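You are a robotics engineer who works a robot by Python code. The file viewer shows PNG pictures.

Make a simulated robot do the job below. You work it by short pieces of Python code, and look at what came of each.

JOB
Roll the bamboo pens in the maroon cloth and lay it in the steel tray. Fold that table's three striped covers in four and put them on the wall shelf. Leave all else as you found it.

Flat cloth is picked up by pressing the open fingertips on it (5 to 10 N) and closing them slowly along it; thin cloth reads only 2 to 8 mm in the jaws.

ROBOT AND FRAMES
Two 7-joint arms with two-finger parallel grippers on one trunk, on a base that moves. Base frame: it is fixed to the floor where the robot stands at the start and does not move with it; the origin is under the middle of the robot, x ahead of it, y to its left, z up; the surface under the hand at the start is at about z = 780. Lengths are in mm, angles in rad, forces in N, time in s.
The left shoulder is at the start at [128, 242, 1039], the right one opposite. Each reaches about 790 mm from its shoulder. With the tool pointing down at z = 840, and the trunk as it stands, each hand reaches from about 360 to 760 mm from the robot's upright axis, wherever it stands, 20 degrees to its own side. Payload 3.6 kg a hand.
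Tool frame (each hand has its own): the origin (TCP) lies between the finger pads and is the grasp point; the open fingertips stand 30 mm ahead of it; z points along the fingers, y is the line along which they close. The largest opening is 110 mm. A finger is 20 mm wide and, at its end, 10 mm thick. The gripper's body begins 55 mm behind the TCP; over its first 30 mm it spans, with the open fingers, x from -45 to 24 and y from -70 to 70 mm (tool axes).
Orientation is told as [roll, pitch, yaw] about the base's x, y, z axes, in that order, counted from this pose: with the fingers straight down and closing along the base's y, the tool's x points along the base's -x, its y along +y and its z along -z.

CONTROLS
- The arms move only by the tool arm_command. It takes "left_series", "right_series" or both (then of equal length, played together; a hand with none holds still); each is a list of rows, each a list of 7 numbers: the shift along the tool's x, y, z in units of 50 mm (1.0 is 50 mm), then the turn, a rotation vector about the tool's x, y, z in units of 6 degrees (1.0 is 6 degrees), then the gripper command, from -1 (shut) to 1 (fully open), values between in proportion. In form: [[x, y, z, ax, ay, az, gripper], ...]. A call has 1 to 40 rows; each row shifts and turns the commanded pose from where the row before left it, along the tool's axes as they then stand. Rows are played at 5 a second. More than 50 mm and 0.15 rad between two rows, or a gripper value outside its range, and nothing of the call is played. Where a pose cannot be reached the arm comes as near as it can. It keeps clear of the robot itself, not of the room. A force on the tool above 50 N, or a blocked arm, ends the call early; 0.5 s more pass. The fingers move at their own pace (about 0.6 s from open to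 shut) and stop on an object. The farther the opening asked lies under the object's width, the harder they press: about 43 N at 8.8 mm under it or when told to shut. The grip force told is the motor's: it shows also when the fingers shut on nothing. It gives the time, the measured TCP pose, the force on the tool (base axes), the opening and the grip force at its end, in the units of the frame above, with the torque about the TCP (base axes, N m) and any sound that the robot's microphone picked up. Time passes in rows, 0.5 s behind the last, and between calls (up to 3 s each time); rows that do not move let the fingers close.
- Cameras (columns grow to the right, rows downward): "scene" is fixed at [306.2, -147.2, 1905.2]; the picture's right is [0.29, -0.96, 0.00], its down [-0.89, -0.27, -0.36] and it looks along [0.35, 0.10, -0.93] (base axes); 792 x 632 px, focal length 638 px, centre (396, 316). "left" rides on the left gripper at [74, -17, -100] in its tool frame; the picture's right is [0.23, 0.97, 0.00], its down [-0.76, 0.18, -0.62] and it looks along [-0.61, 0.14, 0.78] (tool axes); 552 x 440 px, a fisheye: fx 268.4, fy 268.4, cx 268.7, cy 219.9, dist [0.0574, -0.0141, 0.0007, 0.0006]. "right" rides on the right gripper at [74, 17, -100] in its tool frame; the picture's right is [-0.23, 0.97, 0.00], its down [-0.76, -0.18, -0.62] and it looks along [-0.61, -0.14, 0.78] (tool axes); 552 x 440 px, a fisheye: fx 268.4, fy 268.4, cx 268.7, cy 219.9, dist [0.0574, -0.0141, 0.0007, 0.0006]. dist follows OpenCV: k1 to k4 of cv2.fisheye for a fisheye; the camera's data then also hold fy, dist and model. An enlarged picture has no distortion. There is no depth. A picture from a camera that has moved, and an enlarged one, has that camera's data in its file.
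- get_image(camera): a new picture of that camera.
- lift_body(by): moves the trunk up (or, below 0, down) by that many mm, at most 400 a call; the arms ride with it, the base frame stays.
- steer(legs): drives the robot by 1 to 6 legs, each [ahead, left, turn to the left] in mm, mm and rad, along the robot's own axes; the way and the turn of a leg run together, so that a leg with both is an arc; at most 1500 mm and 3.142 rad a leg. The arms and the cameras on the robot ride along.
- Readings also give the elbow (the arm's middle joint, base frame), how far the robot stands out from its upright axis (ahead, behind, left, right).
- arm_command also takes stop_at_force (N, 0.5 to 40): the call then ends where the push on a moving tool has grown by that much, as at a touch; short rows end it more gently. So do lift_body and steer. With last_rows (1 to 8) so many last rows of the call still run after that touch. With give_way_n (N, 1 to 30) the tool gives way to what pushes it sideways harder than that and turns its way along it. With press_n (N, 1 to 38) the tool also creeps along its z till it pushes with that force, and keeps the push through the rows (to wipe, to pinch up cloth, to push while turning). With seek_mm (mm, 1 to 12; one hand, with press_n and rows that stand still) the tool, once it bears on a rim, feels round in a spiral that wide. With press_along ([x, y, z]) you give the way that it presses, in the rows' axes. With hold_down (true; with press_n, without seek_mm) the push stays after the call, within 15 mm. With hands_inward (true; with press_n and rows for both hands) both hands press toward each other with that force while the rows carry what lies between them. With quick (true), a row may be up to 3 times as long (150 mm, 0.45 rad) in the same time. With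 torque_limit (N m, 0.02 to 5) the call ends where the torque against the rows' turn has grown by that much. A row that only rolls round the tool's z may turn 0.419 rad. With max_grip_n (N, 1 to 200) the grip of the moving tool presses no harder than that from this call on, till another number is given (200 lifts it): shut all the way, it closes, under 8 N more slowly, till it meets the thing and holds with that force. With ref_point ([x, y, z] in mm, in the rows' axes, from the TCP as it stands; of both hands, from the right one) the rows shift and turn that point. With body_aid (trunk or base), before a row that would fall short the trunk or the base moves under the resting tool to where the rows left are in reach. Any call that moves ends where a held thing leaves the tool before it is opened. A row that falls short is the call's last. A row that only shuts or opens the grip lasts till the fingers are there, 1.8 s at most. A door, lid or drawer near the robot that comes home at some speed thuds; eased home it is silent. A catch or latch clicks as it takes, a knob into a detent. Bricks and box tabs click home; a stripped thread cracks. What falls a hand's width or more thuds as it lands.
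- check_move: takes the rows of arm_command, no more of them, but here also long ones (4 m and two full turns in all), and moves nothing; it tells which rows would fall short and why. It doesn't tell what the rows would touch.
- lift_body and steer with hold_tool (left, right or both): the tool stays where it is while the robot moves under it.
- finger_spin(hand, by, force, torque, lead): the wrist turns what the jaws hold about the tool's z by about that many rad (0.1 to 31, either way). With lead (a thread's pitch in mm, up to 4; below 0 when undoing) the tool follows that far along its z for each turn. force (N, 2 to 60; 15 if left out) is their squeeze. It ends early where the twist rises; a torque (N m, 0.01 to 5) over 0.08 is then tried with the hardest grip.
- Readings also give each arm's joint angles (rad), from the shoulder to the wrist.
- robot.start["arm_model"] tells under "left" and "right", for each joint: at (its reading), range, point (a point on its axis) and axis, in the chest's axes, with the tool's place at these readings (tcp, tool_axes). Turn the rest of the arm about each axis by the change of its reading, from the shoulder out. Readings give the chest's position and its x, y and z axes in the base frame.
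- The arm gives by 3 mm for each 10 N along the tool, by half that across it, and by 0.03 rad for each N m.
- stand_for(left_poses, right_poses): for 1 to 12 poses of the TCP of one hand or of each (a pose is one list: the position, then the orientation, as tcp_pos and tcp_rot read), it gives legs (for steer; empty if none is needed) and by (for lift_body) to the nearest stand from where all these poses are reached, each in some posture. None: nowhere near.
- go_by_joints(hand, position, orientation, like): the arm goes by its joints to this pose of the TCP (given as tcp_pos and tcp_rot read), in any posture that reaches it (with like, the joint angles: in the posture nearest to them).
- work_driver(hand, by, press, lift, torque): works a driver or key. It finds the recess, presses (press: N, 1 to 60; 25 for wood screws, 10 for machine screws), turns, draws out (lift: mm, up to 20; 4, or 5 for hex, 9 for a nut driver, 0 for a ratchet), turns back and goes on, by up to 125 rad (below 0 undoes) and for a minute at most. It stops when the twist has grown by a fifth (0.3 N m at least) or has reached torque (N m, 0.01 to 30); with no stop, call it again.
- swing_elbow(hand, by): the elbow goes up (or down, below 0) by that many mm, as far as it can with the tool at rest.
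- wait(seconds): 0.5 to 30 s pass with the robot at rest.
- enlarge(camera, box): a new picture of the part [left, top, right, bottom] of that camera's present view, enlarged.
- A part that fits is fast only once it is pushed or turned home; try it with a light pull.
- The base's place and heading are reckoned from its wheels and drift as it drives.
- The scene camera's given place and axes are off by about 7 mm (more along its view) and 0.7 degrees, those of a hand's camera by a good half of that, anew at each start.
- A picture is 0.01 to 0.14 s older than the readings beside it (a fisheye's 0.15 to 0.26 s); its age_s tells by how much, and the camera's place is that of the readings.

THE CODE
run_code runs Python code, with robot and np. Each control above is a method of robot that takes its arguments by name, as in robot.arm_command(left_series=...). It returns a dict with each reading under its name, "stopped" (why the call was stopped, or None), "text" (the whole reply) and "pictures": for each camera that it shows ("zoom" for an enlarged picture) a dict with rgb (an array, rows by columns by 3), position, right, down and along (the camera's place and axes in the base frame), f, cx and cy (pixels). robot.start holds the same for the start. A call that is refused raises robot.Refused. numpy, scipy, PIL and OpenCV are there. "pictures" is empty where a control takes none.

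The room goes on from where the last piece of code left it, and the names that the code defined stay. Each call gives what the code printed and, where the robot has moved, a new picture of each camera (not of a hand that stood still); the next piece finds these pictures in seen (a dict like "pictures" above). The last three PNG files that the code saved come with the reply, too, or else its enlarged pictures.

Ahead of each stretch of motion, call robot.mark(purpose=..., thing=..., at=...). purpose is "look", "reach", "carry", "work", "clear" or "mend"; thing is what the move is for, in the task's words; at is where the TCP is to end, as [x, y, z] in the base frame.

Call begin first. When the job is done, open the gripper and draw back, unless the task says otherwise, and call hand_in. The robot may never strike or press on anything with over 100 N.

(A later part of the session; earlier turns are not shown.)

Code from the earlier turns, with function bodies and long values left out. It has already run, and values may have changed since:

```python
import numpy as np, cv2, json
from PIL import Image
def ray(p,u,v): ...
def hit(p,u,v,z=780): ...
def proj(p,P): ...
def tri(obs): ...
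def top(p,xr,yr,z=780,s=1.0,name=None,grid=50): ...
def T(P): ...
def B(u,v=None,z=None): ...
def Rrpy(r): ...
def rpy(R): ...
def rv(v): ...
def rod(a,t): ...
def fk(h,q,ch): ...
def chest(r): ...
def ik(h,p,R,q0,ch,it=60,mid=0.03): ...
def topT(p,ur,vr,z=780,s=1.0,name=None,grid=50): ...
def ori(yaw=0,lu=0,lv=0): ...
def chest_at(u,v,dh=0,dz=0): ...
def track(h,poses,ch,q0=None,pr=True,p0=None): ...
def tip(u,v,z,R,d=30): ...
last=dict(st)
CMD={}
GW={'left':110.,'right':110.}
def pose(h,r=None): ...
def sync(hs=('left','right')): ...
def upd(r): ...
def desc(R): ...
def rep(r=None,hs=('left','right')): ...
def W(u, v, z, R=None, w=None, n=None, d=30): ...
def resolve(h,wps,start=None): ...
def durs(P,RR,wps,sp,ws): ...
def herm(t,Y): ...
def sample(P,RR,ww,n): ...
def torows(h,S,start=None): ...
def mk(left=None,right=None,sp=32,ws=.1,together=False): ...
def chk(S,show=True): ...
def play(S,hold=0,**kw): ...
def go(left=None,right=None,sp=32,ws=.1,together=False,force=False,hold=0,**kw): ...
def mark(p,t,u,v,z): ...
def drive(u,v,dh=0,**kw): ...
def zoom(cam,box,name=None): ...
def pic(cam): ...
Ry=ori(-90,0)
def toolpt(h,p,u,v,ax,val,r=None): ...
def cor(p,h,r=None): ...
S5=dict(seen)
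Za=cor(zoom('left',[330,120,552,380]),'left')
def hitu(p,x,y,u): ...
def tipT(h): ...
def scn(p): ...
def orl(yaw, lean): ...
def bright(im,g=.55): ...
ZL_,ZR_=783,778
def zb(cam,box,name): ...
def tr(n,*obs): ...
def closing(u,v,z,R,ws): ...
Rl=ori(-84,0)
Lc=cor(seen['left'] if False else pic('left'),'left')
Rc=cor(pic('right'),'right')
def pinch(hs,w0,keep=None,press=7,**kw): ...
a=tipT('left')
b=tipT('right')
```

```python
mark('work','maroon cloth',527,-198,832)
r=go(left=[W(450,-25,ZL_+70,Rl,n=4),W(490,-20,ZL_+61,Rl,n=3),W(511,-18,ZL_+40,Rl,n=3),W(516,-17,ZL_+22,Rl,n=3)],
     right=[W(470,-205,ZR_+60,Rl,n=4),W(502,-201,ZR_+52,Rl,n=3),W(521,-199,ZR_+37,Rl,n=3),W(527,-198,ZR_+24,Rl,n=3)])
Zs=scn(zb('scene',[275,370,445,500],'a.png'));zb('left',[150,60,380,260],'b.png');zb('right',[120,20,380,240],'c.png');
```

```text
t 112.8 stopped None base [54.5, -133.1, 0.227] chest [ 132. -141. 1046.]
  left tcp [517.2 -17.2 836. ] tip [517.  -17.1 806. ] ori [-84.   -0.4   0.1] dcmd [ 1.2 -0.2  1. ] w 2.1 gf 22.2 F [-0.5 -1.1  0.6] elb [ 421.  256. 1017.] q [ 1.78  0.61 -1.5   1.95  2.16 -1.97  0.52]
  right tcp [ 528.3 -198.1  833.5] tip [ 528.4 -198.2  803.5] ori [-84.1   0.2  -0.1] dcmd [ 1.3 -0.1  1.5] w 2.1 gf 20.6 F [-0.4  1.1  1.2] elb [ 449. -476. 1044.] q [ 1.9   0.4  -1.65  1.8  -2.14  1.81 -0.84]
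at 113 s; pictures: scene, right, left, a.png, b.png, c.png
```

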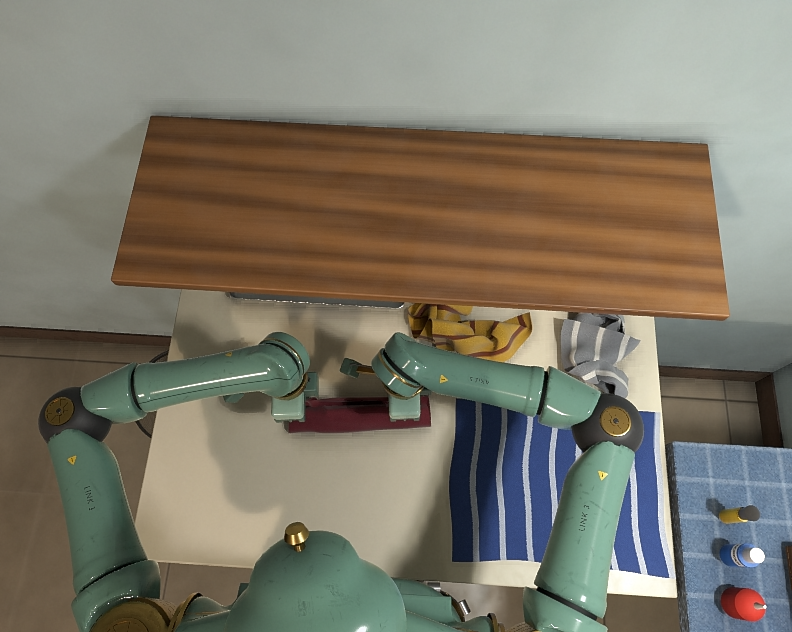

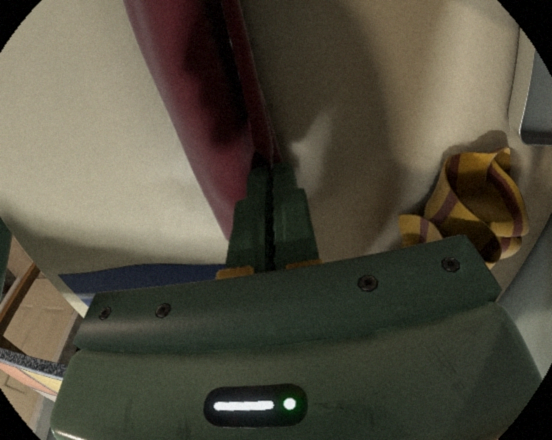

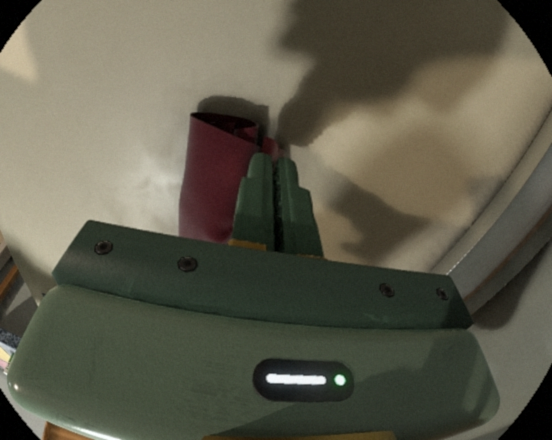

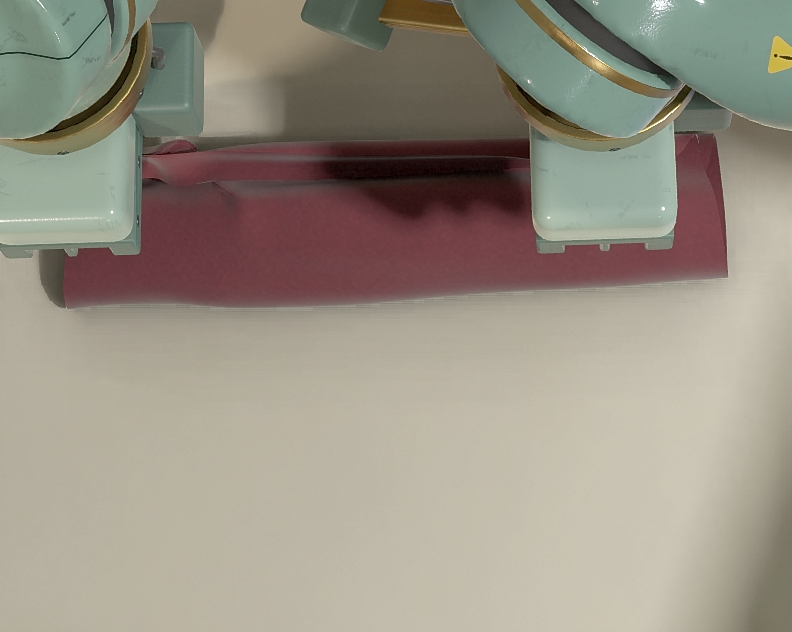

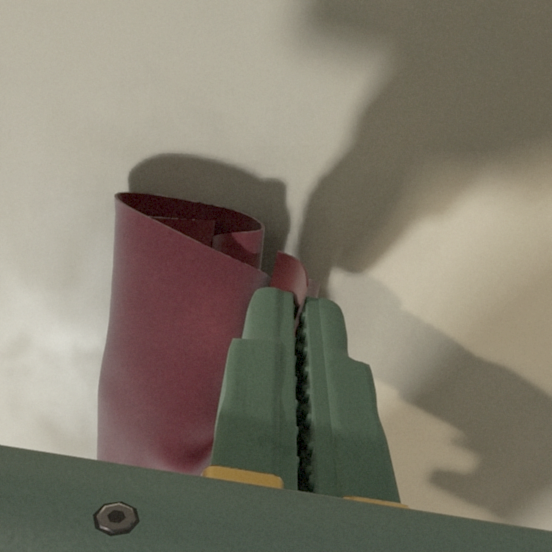

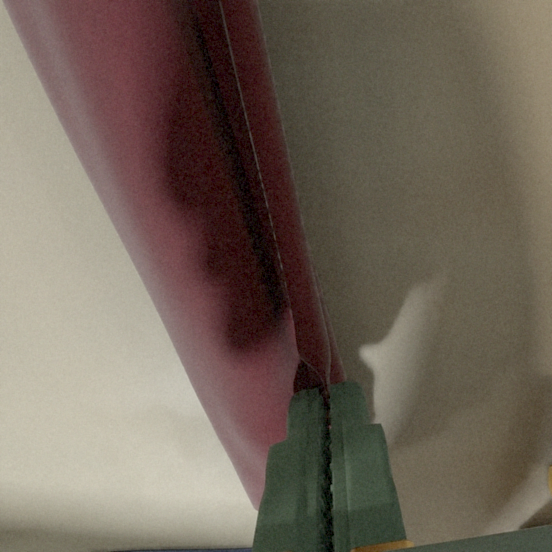

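```python
mark('clear','maroon cloth',480,-330,900)
r=go(left=[W(524,-16,ZL_+23,Rl,w=18,n=3),W(548,-13,ZL_+25,Rl,n=4),W(545,10,ZL_+62,ori(-85,6),w=72,n=5)],
     right=[W(535,-197,ZR_+25,Rl,w=18,n=3),W(559,-195,ZR_+27,Rl,n=4),W(535,-235,ZR_+66,ori(-87,6),w=30,n=4),W(480,-340,ZR_+90,Ry,n=5)])
Zs=scn(zb('scene',[275,350,445,480],'a.png'));zb('left',[190,90,380,260],'b.png');
```

```text
t 116.6 stopped None base [54.5, -133.1, 0.227] chest [ 132. -141. 1044.]
  left tcp [543.5  10.  875.4] tip [546.4  10.1 845.5] ori [-85.    5.5   0.2] dcmd [1.6 0.  0.6] w 71.8 gf 0.0 F [-0.3 -0.2  0.4] elb [ 411.  273. 1037.] q [ 1.86  0.68 -1.46  1.95  2.17 -2.01  0.45]
  right tcp [ 480.1 -340.6  899.1] tip [ 480.4 -340.6  869.1] ori [-90.    0.6   0.1] dcmd [ 0.1 -0.6  1.1] w 30.0 gf 0.0 F [-0.2  0.3  0.3] elb [ 366. -608. 1077.] q [ 2.06  0.89 -1.6   2.17 -2.06  1.94 -0.93]
at 117 s; pictures: scene, right, left, a.png, b.png
```

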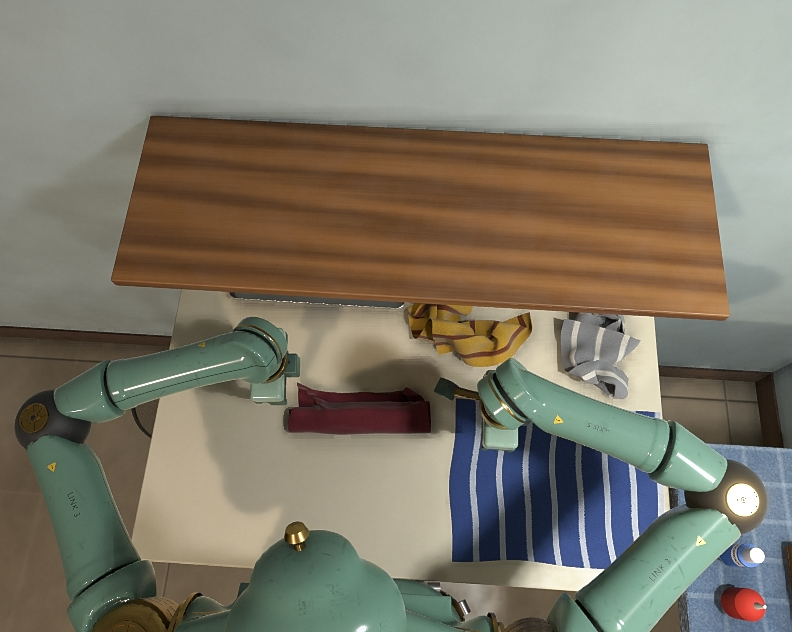

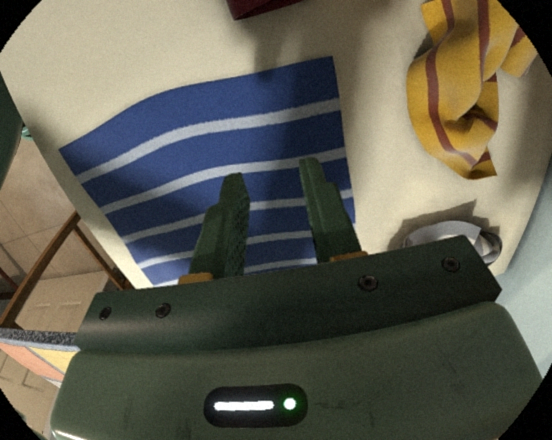

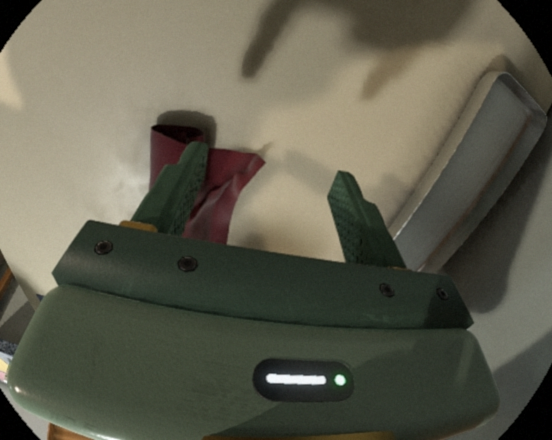

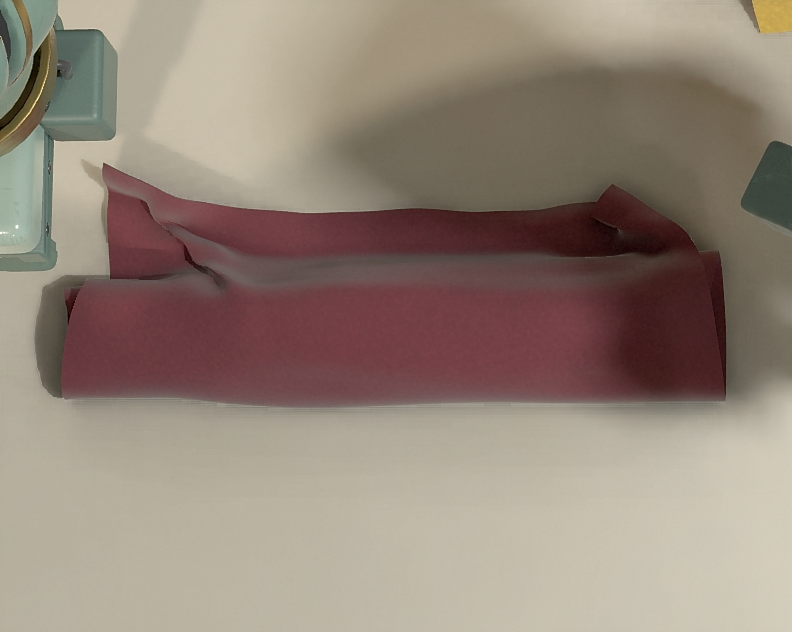

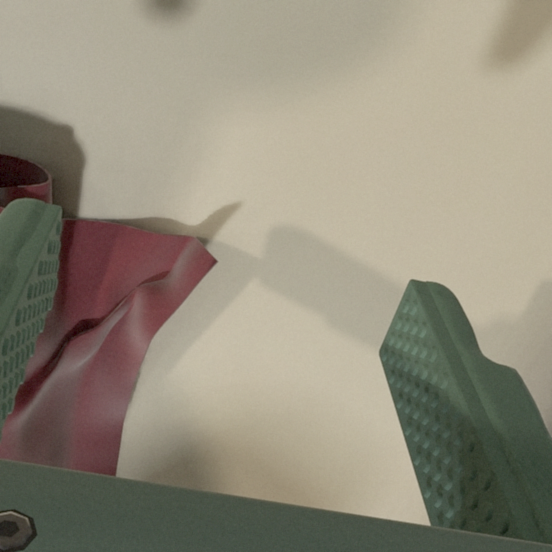

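```python
Image.fromarray(bright(topT(Zs,(440,600),(-270,30),z=795,s=3,grid=20))).save('a.png')
Zt2=cor(zb('left',[380,50,552,290],'b.png'),'left')
Lc=cor(seen['left'],'left')
Image.fromarray(bright(topT(Lc,(660,860),(-200,200),z=812,s=2.2,grid=20))).save('c.png')
```

```text
at 117 s; pictures: a.png, b.png, c.png
```

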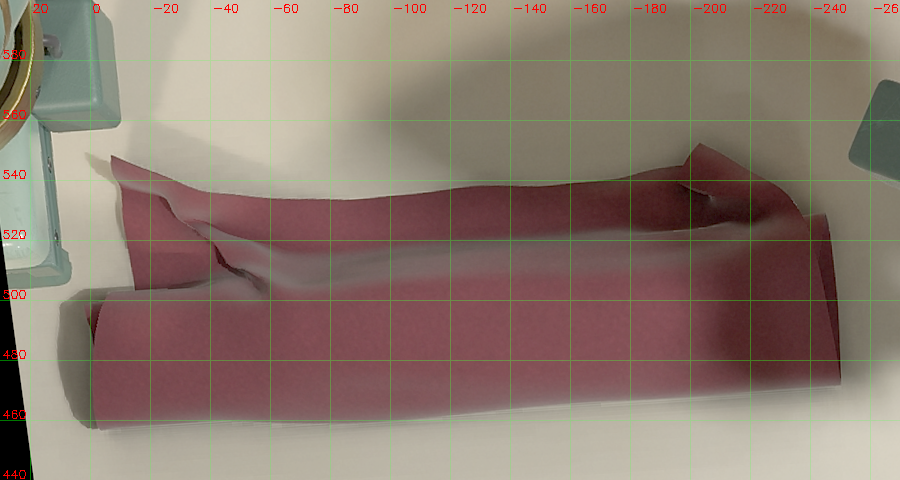

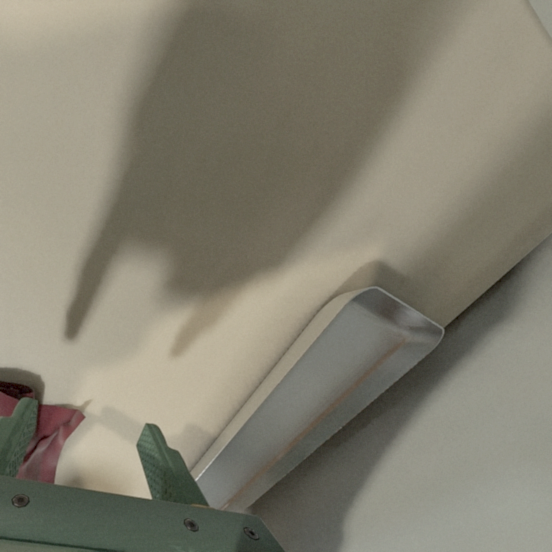

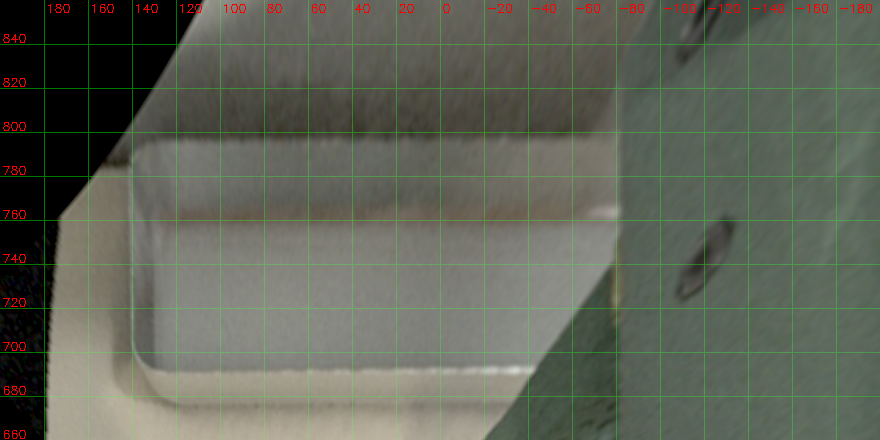

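```python
print([hitu(Za,*x,838).round() for x in [(365,292),(430,405),(500,525),(405,340),(470,440),(548,548)]])
print([hitu(Za,*x,838).round() for x in [(337,246),(443,221),(551,293)]])
Zb=cor(zb('left',[440,280,552,440],'a.png'),'left');Zb2=cor(zb('right',[440,220,552,440],'b.png'),'right')
Image.fromarray(bright(S5['left']['rgb'][200:440,380:552],.5)).resize((688,960),Image.BICUBIC).save('c.png')
```

```text
[array([838.,  55., 992.]), array([ 838.,   43., 1067.]), array([ 838.,   35., 1117.]), array([ 838.,   58., 1029.]), array([ 838.,   52., 1083.]), array([ 838.,   51., 1121.])]
[array([838.,  61., 948.]), array([838., 155., 949.]), array([ 838.,  165., 1008.])]
at 117 s; pictures: a.png, b.png, c.png
```

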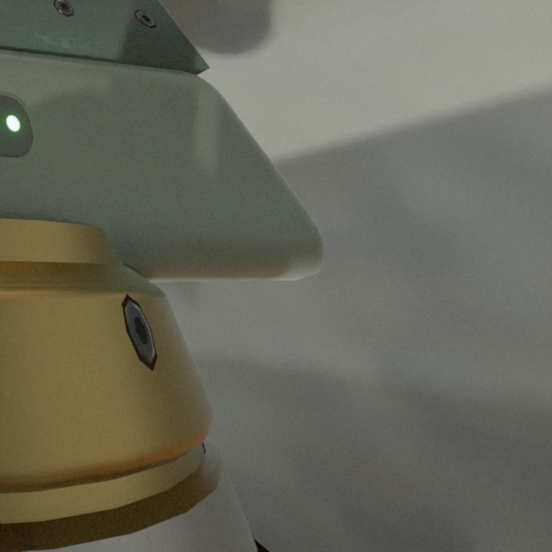

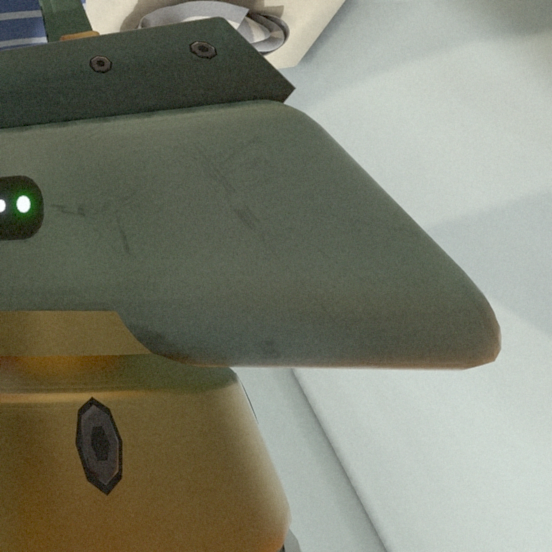

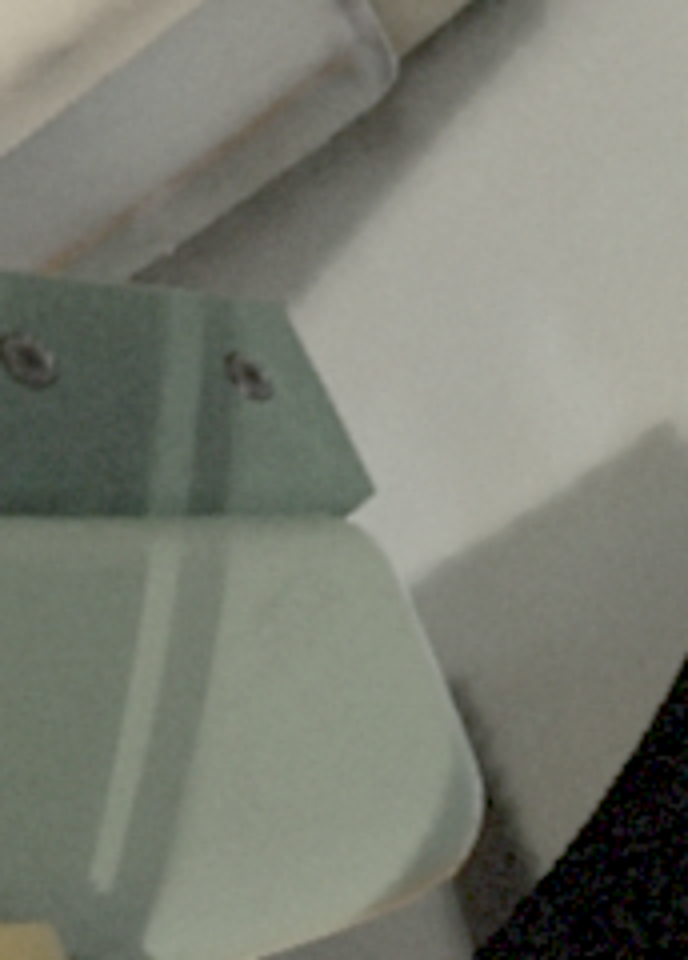

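```python
mark('reach','maroon cloth',488,-128,816)
Rg=ori(-86.5,0)
r=go(left=[W(500,-110,ZL_+56,Rg,w=72),W(488,-128,ZL_+36,Rg,n=3),W(487.5,-128,ZL_+2,Rg,n=5)])
r=go(left=[W(487.5,-128,ZL_+2,Rg,w=62,n=1),W(487.5,-128,ZL_+2,Rg,w=0,n=3)],max_grip_n=14,hold=3)
Zs=scn(zb('scene',[275,350,445,480],'a.png'));zb('left',[150,0,400,260],'b.png');
```

```text
t 119.4 stopped None base [54.5, -133.1, 0.227] chest [ 132. -141. 1044.]
  left tcp [ 488.3 -128.3  815.4] tip [ 488.2 -128.3  785.4] ori [-86.2  -0.3   0.2] dcmd [ 0.8 -0.3  0.4] w 72.0 gf 0.2 F [ 0.3 -0.2  1. ] elb [ 456.  159. 1006.] q [ 1.77  0.28 -1.56  1.84  2.1  -1.93  0.68]
t 122.9 stopped None base [54.5, -133.1, 0.227] chest [ 132. -141. 1044.]
  left tcp [ 489.1 -128.2  815.8] tip [ 488.9 -128.1  785.8] ori [-86.6  -0.3   0.2] dcmd [ 1.6 -0.2  0.8] w 44.9 gf 12.4 F [-0.5 -0.1  1.5] elb [ 456.  159. 1006.] q [ 1.77  0.28 -1.56  1.84  2.1  -1.93  0.67]
at 123 s; pictures: scene, left, a.png, b.png
```

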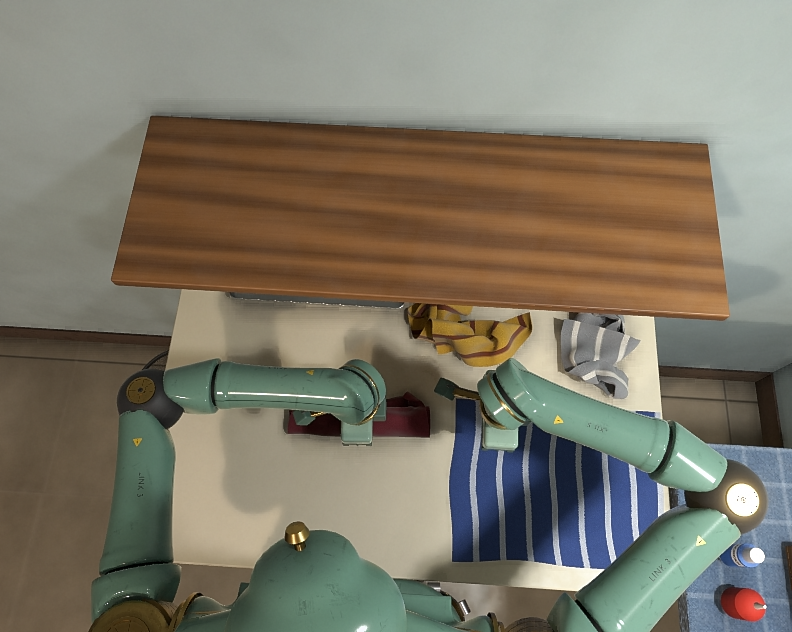

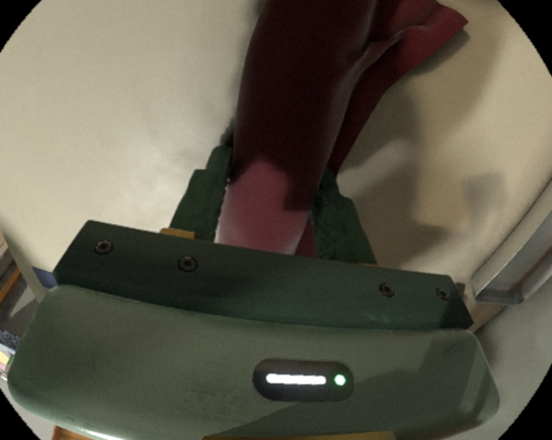

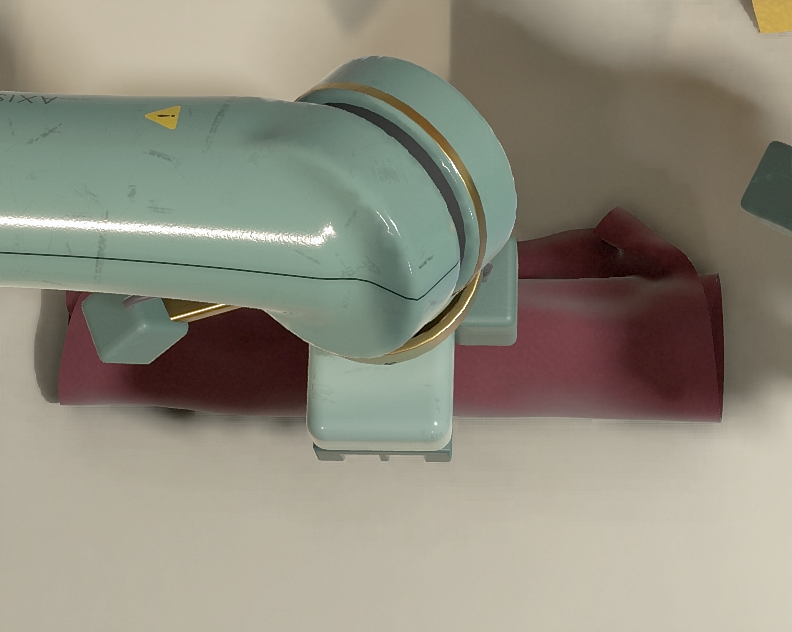

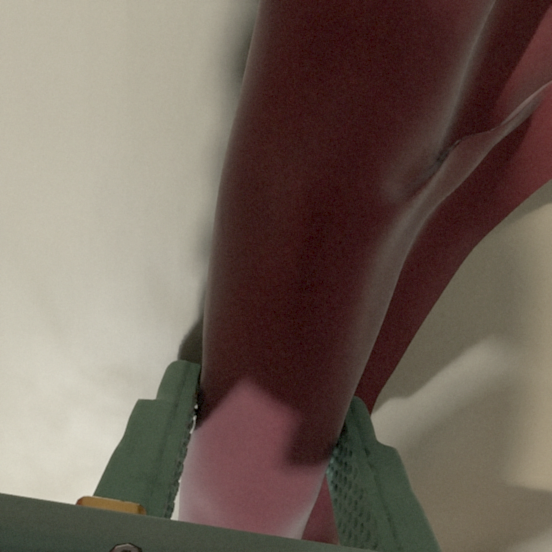

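```python
mark('carry','maroon cloth',745,-40,816)
r=go(left=[W(490,-128,ZL_+18,Rg,n=4),W(545,-95,ZL_+48,ori(-89,8),n=7)])
Zs=scn(zb('scene',[255,310,445,460],'a.png'));zb('left',[150,0,400,260],'b.png');
```

```text
t 125.6 stopped None base [54.5, -133.1, 0.227] chest [ 132. -142. 1044.]
  left tcp [542.4 -95.7 861.1] tip [546.4 -95.5 831.4] ori [-89.    7.8   0.2] dcmd [ 1.6 -0.7  0.4] w 43.3 gf 11.2 F [-0.2 -0.1  0. ] elb [ 452.  186. 1033.] q [ 1.85  0.37 -1.5   1.82  2.08 -1.98  0.54]
at 126 s; pictures: scene, left, a.png, b.png
```

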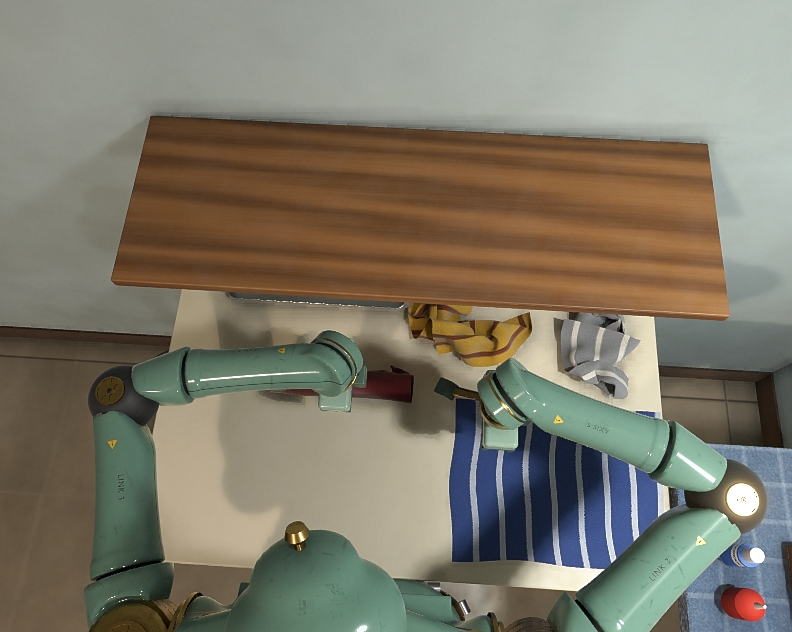

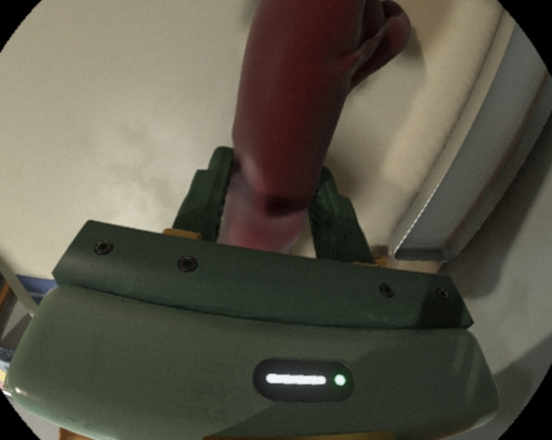

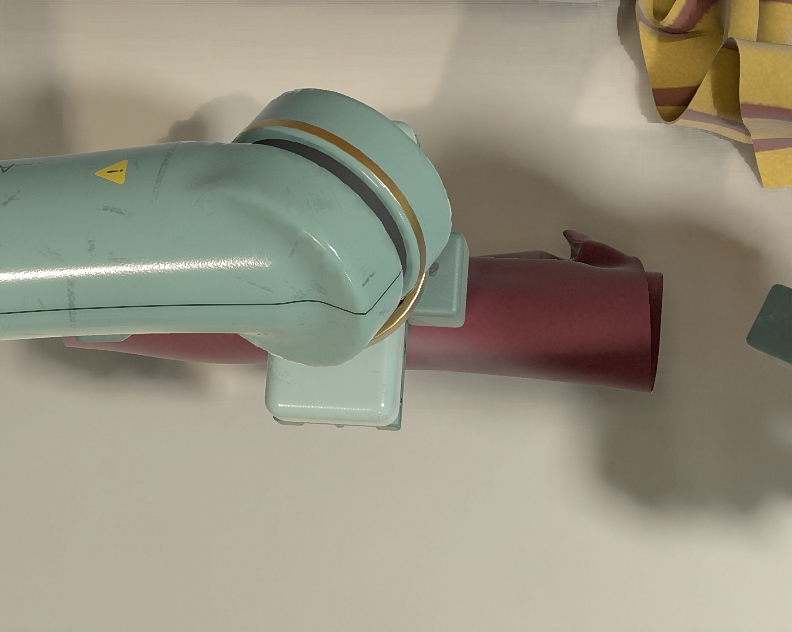

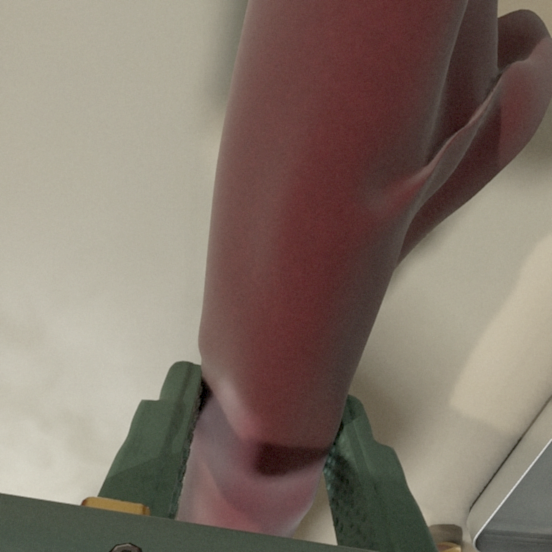

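```python
S=mk(left=[W(640,-42,ZL_+52,ori(-87.5,16)),W(725,-35,ZL_+50,ori(-87,16),n=4),W(744,-35,ZL_+38,ori(-87,13),n=3),W(755,-35,ZL_+20,ori(-87,11),n=4)],sp=26)
assert chk(S)
track('left',[(p,R) for p,R,w in S['left'][2::3]],chest(last),last['left_joint angles'])
r=play(S)
zb('left',[100,0,450,280],'a.png');
```

```text
check 17 rows: every row is in reach
left [573. -72. 862.] q [ 1.82  0.43 -1.47  1.79  1.98 -1.97  0.45] err 0 0.00 w0 elb [ 446.  203. 1025.] wr [ 534.  -72. 1048.]
left [632. -42. 864.] q [ 1.78  0.45 -1.41  1.64  1.86 -1.93  0.26] err 0 0.00 w0 elb [ 443.  211. 1013.] wr [ 579.  -42. 1047.]
left [701. -35. 863.] q [ 1.76  0.33 -1.34  1.28  1.78 -1.88 -0.01] err 0 0.00 w0 elb [ 453.  175. 1008.] wr [ 649.  -35. 1045.]
left [732. -35. 855.] q [ 1.76  0.22 -1.31  1.02  1.76 -1.84 -0.18] err 0 0.00 w0 elb [ 459.  142. 1008.] wr [ 686.  -35. 1039.]
left [745. -35. 839.] q [ 1.75  0.14 -1.3   0.83  1.75 -1.82 -0.3 ] err 0 0.00 w0 elb [ 462.  117. 1006.] wr [ 707.  -35. 1025.]
t 129.2 stopped stopped in row 1 (left hand): the held thing left the tool; the commanded pose is now the measured one base [54.5, -133.1, 0.227] chest [ 132. -141. 1044.]
  left tcp [543.8 -94.7 861.3] tip [547.9 -94.5 831.6] ori [-89.    7.8   0.3] dcmd [-205.4  -59.7   28.9] w 17.6 gf 0.0 F [-0.4  0.1  0.7] elb [ 451.  186. 1033.] q [ 1.85  0.37 -1.5   1.81  2.08 -1.98  0.53]
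t: 129.2
left_tcp_pos: [551.2, 30.1, 861.3]
left_tcp_rot: [0.136, 0.003, -1.327]
left_wrist_force: [-0.4, 0.0, 0.7]
left_moment: [-0.01, -0.05, -0.01]
left_width: 17.6
left_gripper_force: 0.0
left_joint angles: [1.855, 0.368, -1.504, 1.813, 2.077, -1.979, 0.532]
left_elbow: [397.9, 283.1, 1032.8]
right_tcp_pos: [544.3, -223.9, 899.2]
right_tcp_rot: [0.011, 0.002, -1.344]
right_wrist_force: [-0.4, 0.1, 0.2]
right_moment: [-0.03, -0.06, -0.01]
right_width: 30.0
right_gripper_force: 0.0
right_joint angles: [2.059, 0.894, -1.599, 2.168, -2.058, 1.946, -0.929]
right_elbow: [493.1, -510.0, 1077.0]
left joints allow a turn about the tool's z of: [4.014, -3.316]
trunk travel left (down, up): [-157.0, 606.0]
robot x, y, heading: [54.5, -133.1, 0.227]
stands out: [570.0, 320.0, 380.0, 530.0]
chest position: [160.7, -108.0, 1043.9]
chest axes: [[0.9281, 0.2154, -0.3039], [-0.226, 0.9741, 0.0001], [0.296, 0.0686, 0.9527]]
stopped in row 1 (left hand): the held thing left the tool; the commanded pose is now the measured one
at 129 s; pictures: scene, left, a.png
```

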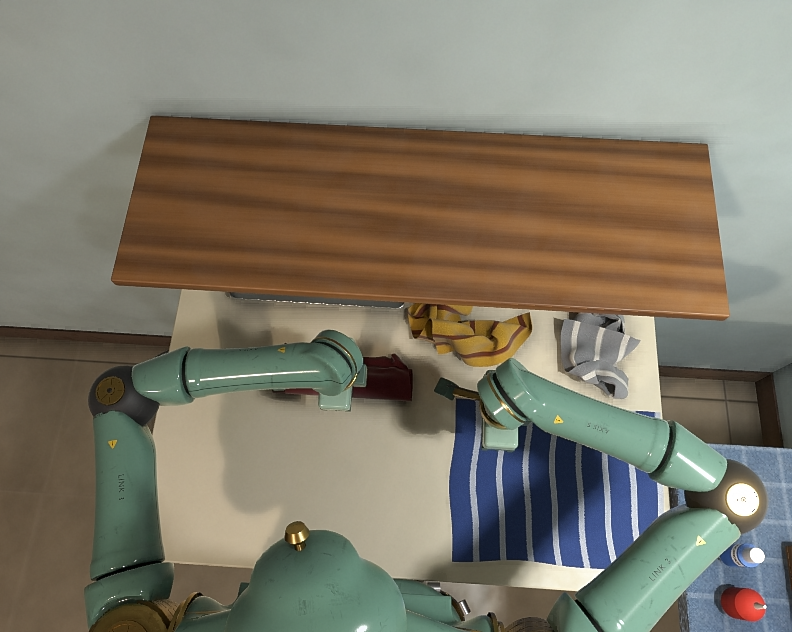

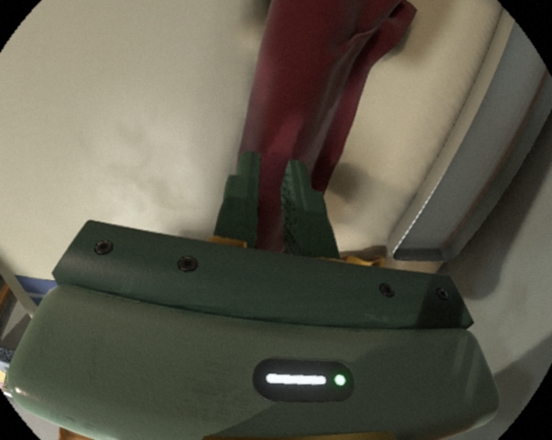

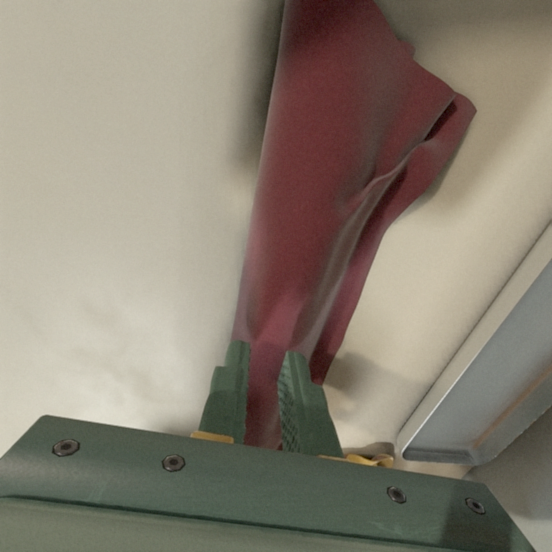

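```python
Zs=scn(zb('scene',[255,320,445,440],'a.png'))
Lc=cor(pic('left'),'left')
Image.fromarray(bright(topT(Zs,(490,640),(-250,60),z=795,s=3,grid=20))).save('b.png')
Image.fromarray(bright(topT(Lc,(490,640),(-250,60),z=795,s=3,grid=20))).save('c.png')
```

```text
at 130 s; pictures: a.png, b.png, c.png
```

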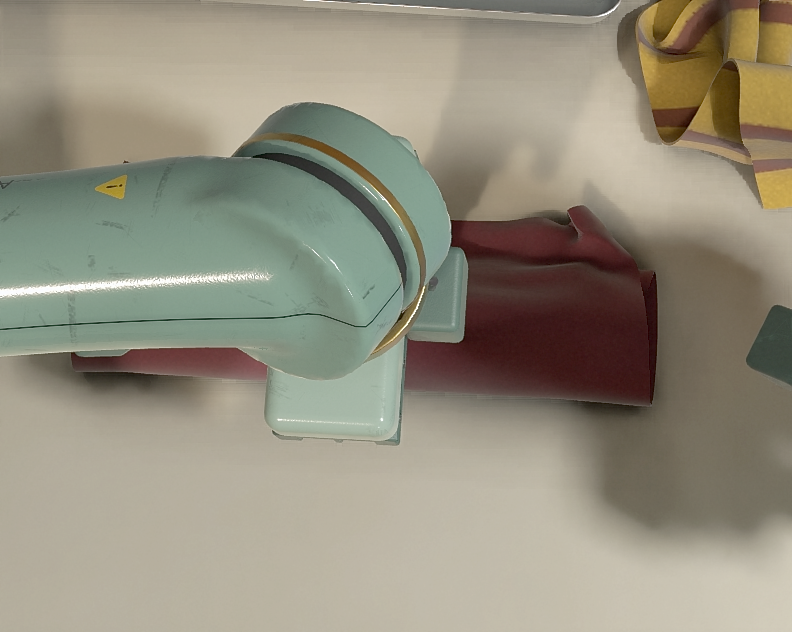

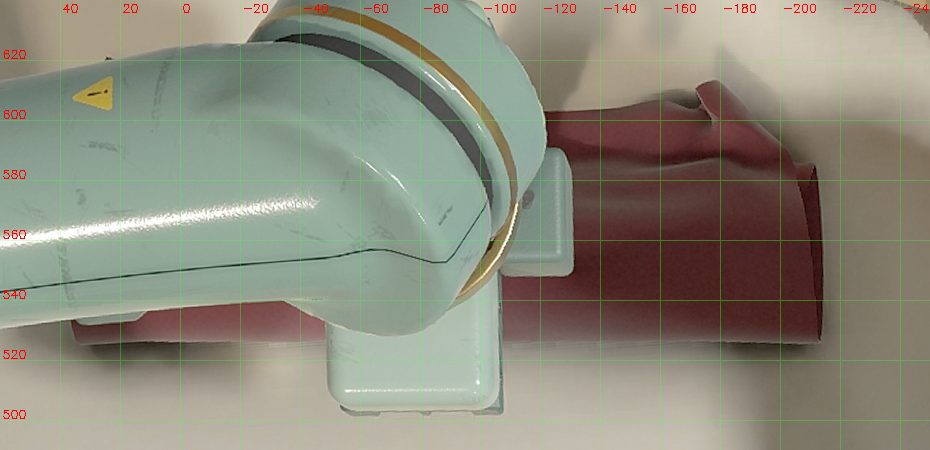

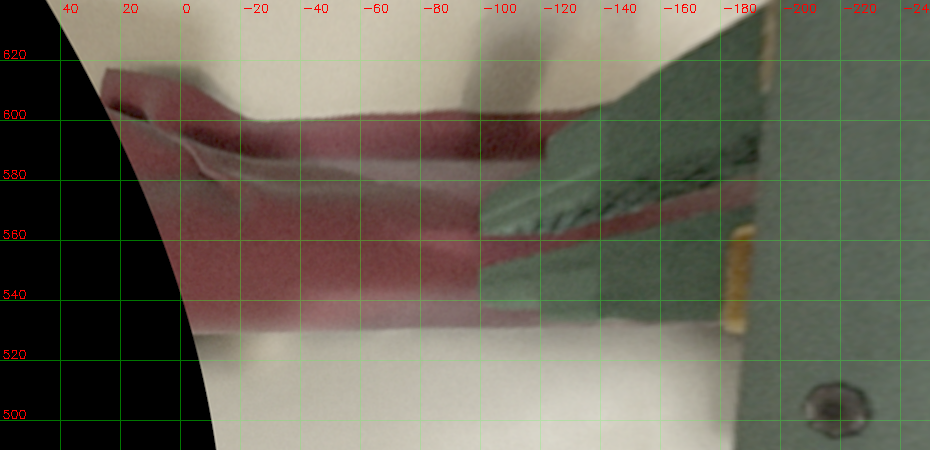

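```python
mark('mend','maroon cloth',558,-92,814)
sync();GW['left']=17.6
Rg=ori(-90,0)
r=go(left=[W(556,-92,ZL_+44,Rg,w=80,n=4),W(558,-92,ZL_+1.5,Rg,n=5)],max_grip_n=200)
r=go(left=closing(558,-92,ZL_+1.5,Rg,[70,61,52,44,36,28,20,0,0]),hold=2)
Zs=scn(zb('scene',[255,320,445,440],'a.png'));zb('left',[100,0,450,280],'b.png');
```

```text
t 132.1 stopped None base [54.5, -133.1, 0.227] chest [ 132. -141. 1044.]
  left tcp [558.2 -92.2 814.8] tip [558.3 -92.3 784.8] ori [-89.9   0.2  -0.1] dcmd [ 0.2 -0.2  0.3] w 80.0 gf 0.1 F [0.  0.  0.5] elb [ 452.  178. 1000.] q [ 1.75  0.34 -1.5   1.65  2.08 -1.95  0.37]
t 135.3 stopped None base [54.4, -133.1, 0.227] chest [ 132. -142. 1044.]
  left tcp [557.6 -91.9 816.6] tip [557.6 -92.  786.6] ori [-89.8  -0.1  -0.2] dcmd [-0.4  0.1  2.1] w 28.8 gf 41.9 F [-1.4  0.   4.4] elb [ 452.  178. 1001.] q [ 1.75  0.34 -1.5   1.64  2.09 -1.96  0.37]
at 136 s; pictures: scene, left, a.png, b.png
```

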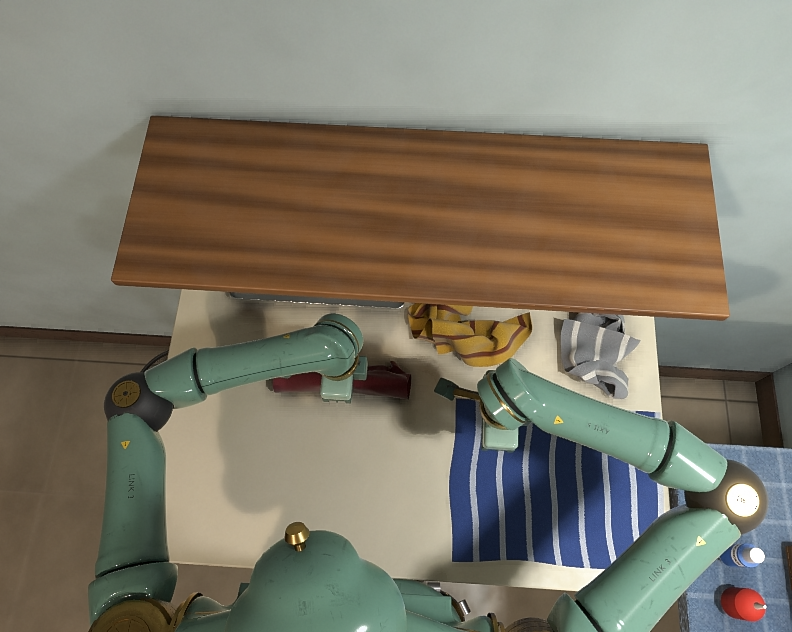

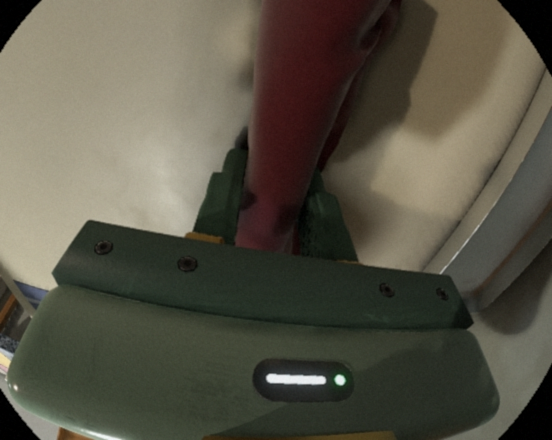

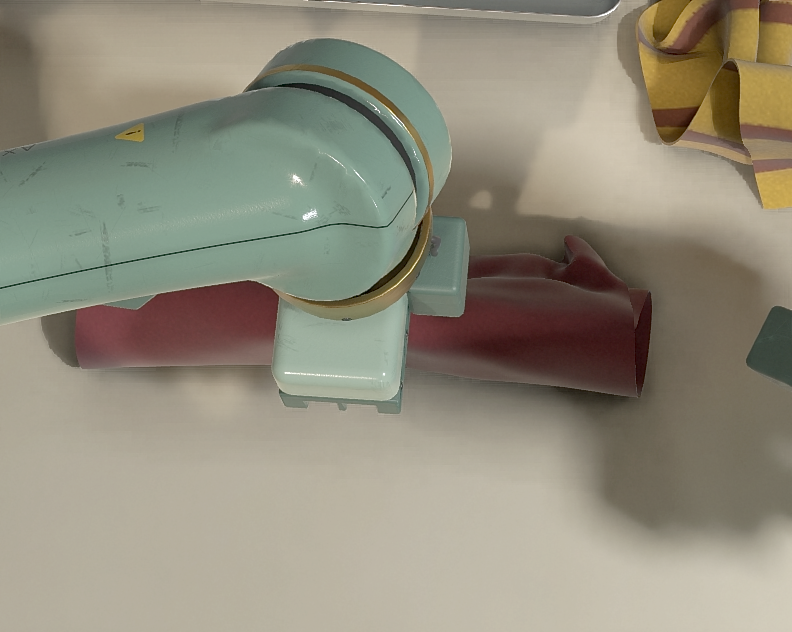

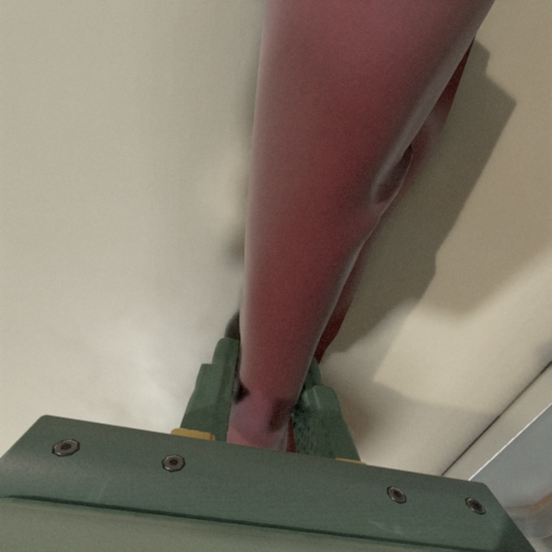

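```python
mark('carry','maroon cloth',745,-35,816)
r=go(left=[W(562,-90,ZL_+14,Rg,n=3),W(630,-45,ZL_+22,ori(-89,9),n=7)])
Zs=scn(zb('scene',[225,290,415,410],'a.png'));zb('left',[100,0,450,280],'b.png');
```

```text
t 138.7 stopped None base [54.5, -133.1, 0.227] chest [ 132. -141. 1044.]
  left tcp [625.6 -44.9 834.6] tip [630.4 -44.9 805. ] ori [-89.3   9.1  -0. ] dcmd [ 0.3  0.1 -0. ] w 28.6 gf 41.5 F [-0.1 -0.4 -0.3] elb [ 445.  202. 1003.] q [ 1.75  0.42 -1.44  1.56  1.93 -1.93  0.18]
at 139 s; pictures: scene, left, a.png, b.png
```

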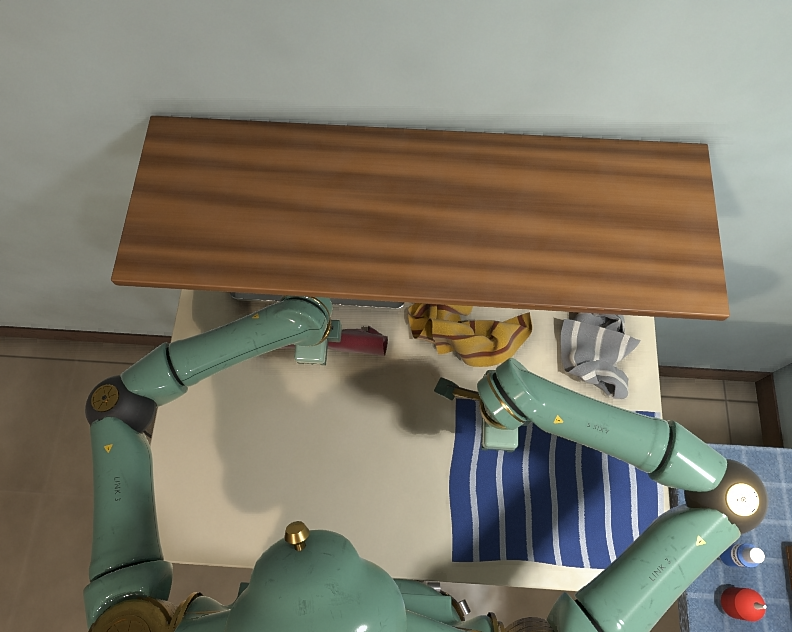

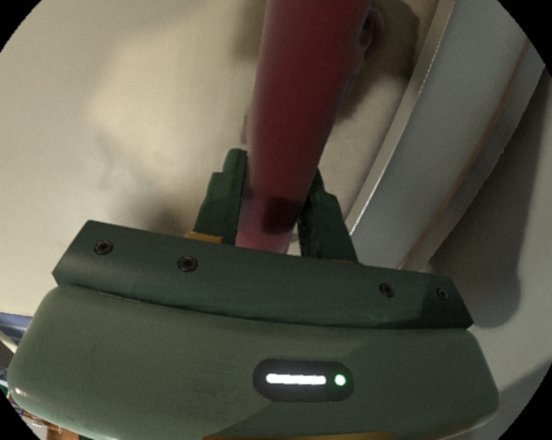

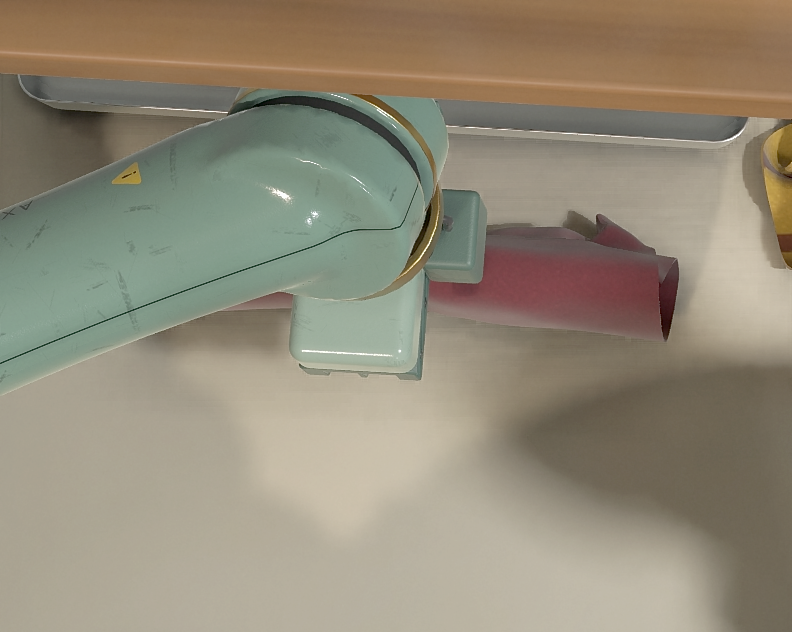

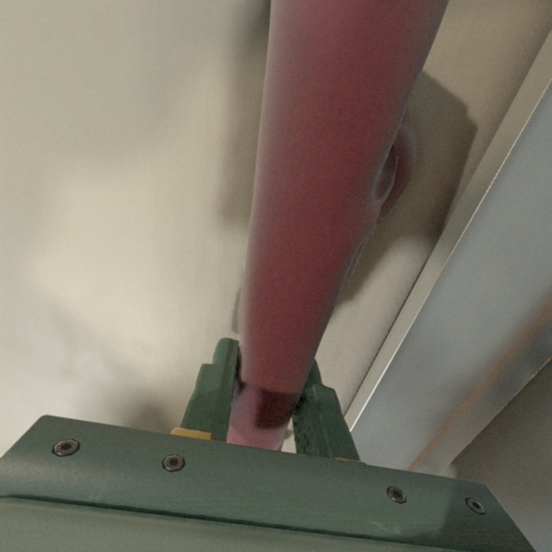

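```python
Rt=ori(-89.5,8.5)
S=mk(left=[W(655,-38,ZL_+44,ori(-89.5,14),n=4),W(722,-32,ZL_+46,ori(-89.5,14),n=5),W(738,-32,ZL_+32,ori(-89.5,11),n=3),W(748,-32,ZL_+15,Rt,n=4)],sp=26)
assert chk(S)
r=play(S)
if not r['stopped']:
    r=go(left=[W(752,-32,ZL_+1,Rt,n=4)],stop_at_force=2)
zb('left',[100,0,450,280],'a.png');
```

```text
check 16 rows: every row is in reach
t 142.5 stopped None base [54.5, -133.1, 0.227] chest [ 132. -141. 1044.]
  left tcp [743.8 -32.1 827.6] tip [748.3 -32.2 797.9] ori [-89.5   8.5  -0. ] dcmd [ 0.3 -0.1 -0.1] w 28.6 gf 40.4 F [-0.5 -0.2  0. ] elb [ 462.  108. 1005.] q [ 1.75  0.12 -1.31  0.74  1.8  -1.83 -0.38]
t 144.0 stopped stopped in row 4 (left hand): the force on the tool changed by as much as was asked; the commanded pose now lies on the row's line, as far along as the tool got base [54.5, -133.1, 0.227] chest [ 132. -142. 1044.]
  left tcp [745.4 -32.  822. ] tip [749.9 -32.1 792.3] ori [-89.4   8.6  -0.1] dcmd [-2.2 -0.   8.3] w 28.3 gf 40.6 F [-0.2 -0.1  1. ] elb [ 462.  106. 1002.] q [ 1.74  0.11 -1.31  0.72  1.78 -1.81 -0.4 ]
t: 144.0
left_tcp_pos: [733.5, 136.5, 822.0]
left_tcp_rot: [0.15, -0.004, -1.334]
left_wrist_force: [-0.2, -0.2, 1.0]
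left_moment: [0.03, -0.05, -0.01]
left_width: 28.3
left_gripper_force: 40.6
left_joint angles: [1.74, 0.106, -1.311, 0.724, 1.782, -1.815, -0.4]
left_elbow: [426.0, 207.1, 1002.1]
right_tcp_pos: [544.3, -224.0, 899.2]
right_tcp_rot: [0.011, 0.002, -1.344]
right_wrist_force: [-0.4, 0.1, 0.4]
right_moment: [-0.03, -0.06, 0.0]
right_width: 30.0
right_gripper_force: 0.0
right_joint angles: [2.059, 0.894, -1.599, 2.168, -2.058, 1.946, -0.929]
right_elbow: [493.1, -510.0, 1077.0]
left joints allow a turn about the tool's z of: [2.618, -3.491]
trunk travel left (down, up): [-157.0, 606.0]
robot x, y, heading: [54.5, -133.1, 0.227]
stands out: [770.0, 320.0, 320.0, 530.0]
chest position: [160.8, -108.1, 1043.9]
chest axes: [[0.928, 0.2154, -0.3039], [-0.226, 0.9741, 0.0001], [0.2961, 0.0686, 0.9527]]
stopped in row 4 (left hand): the force on the tool changed by as much as was asked; the commanded pose now lies on the row's line, as far along as the tool got
at 144 s; pictures: scene, left, a.png
```

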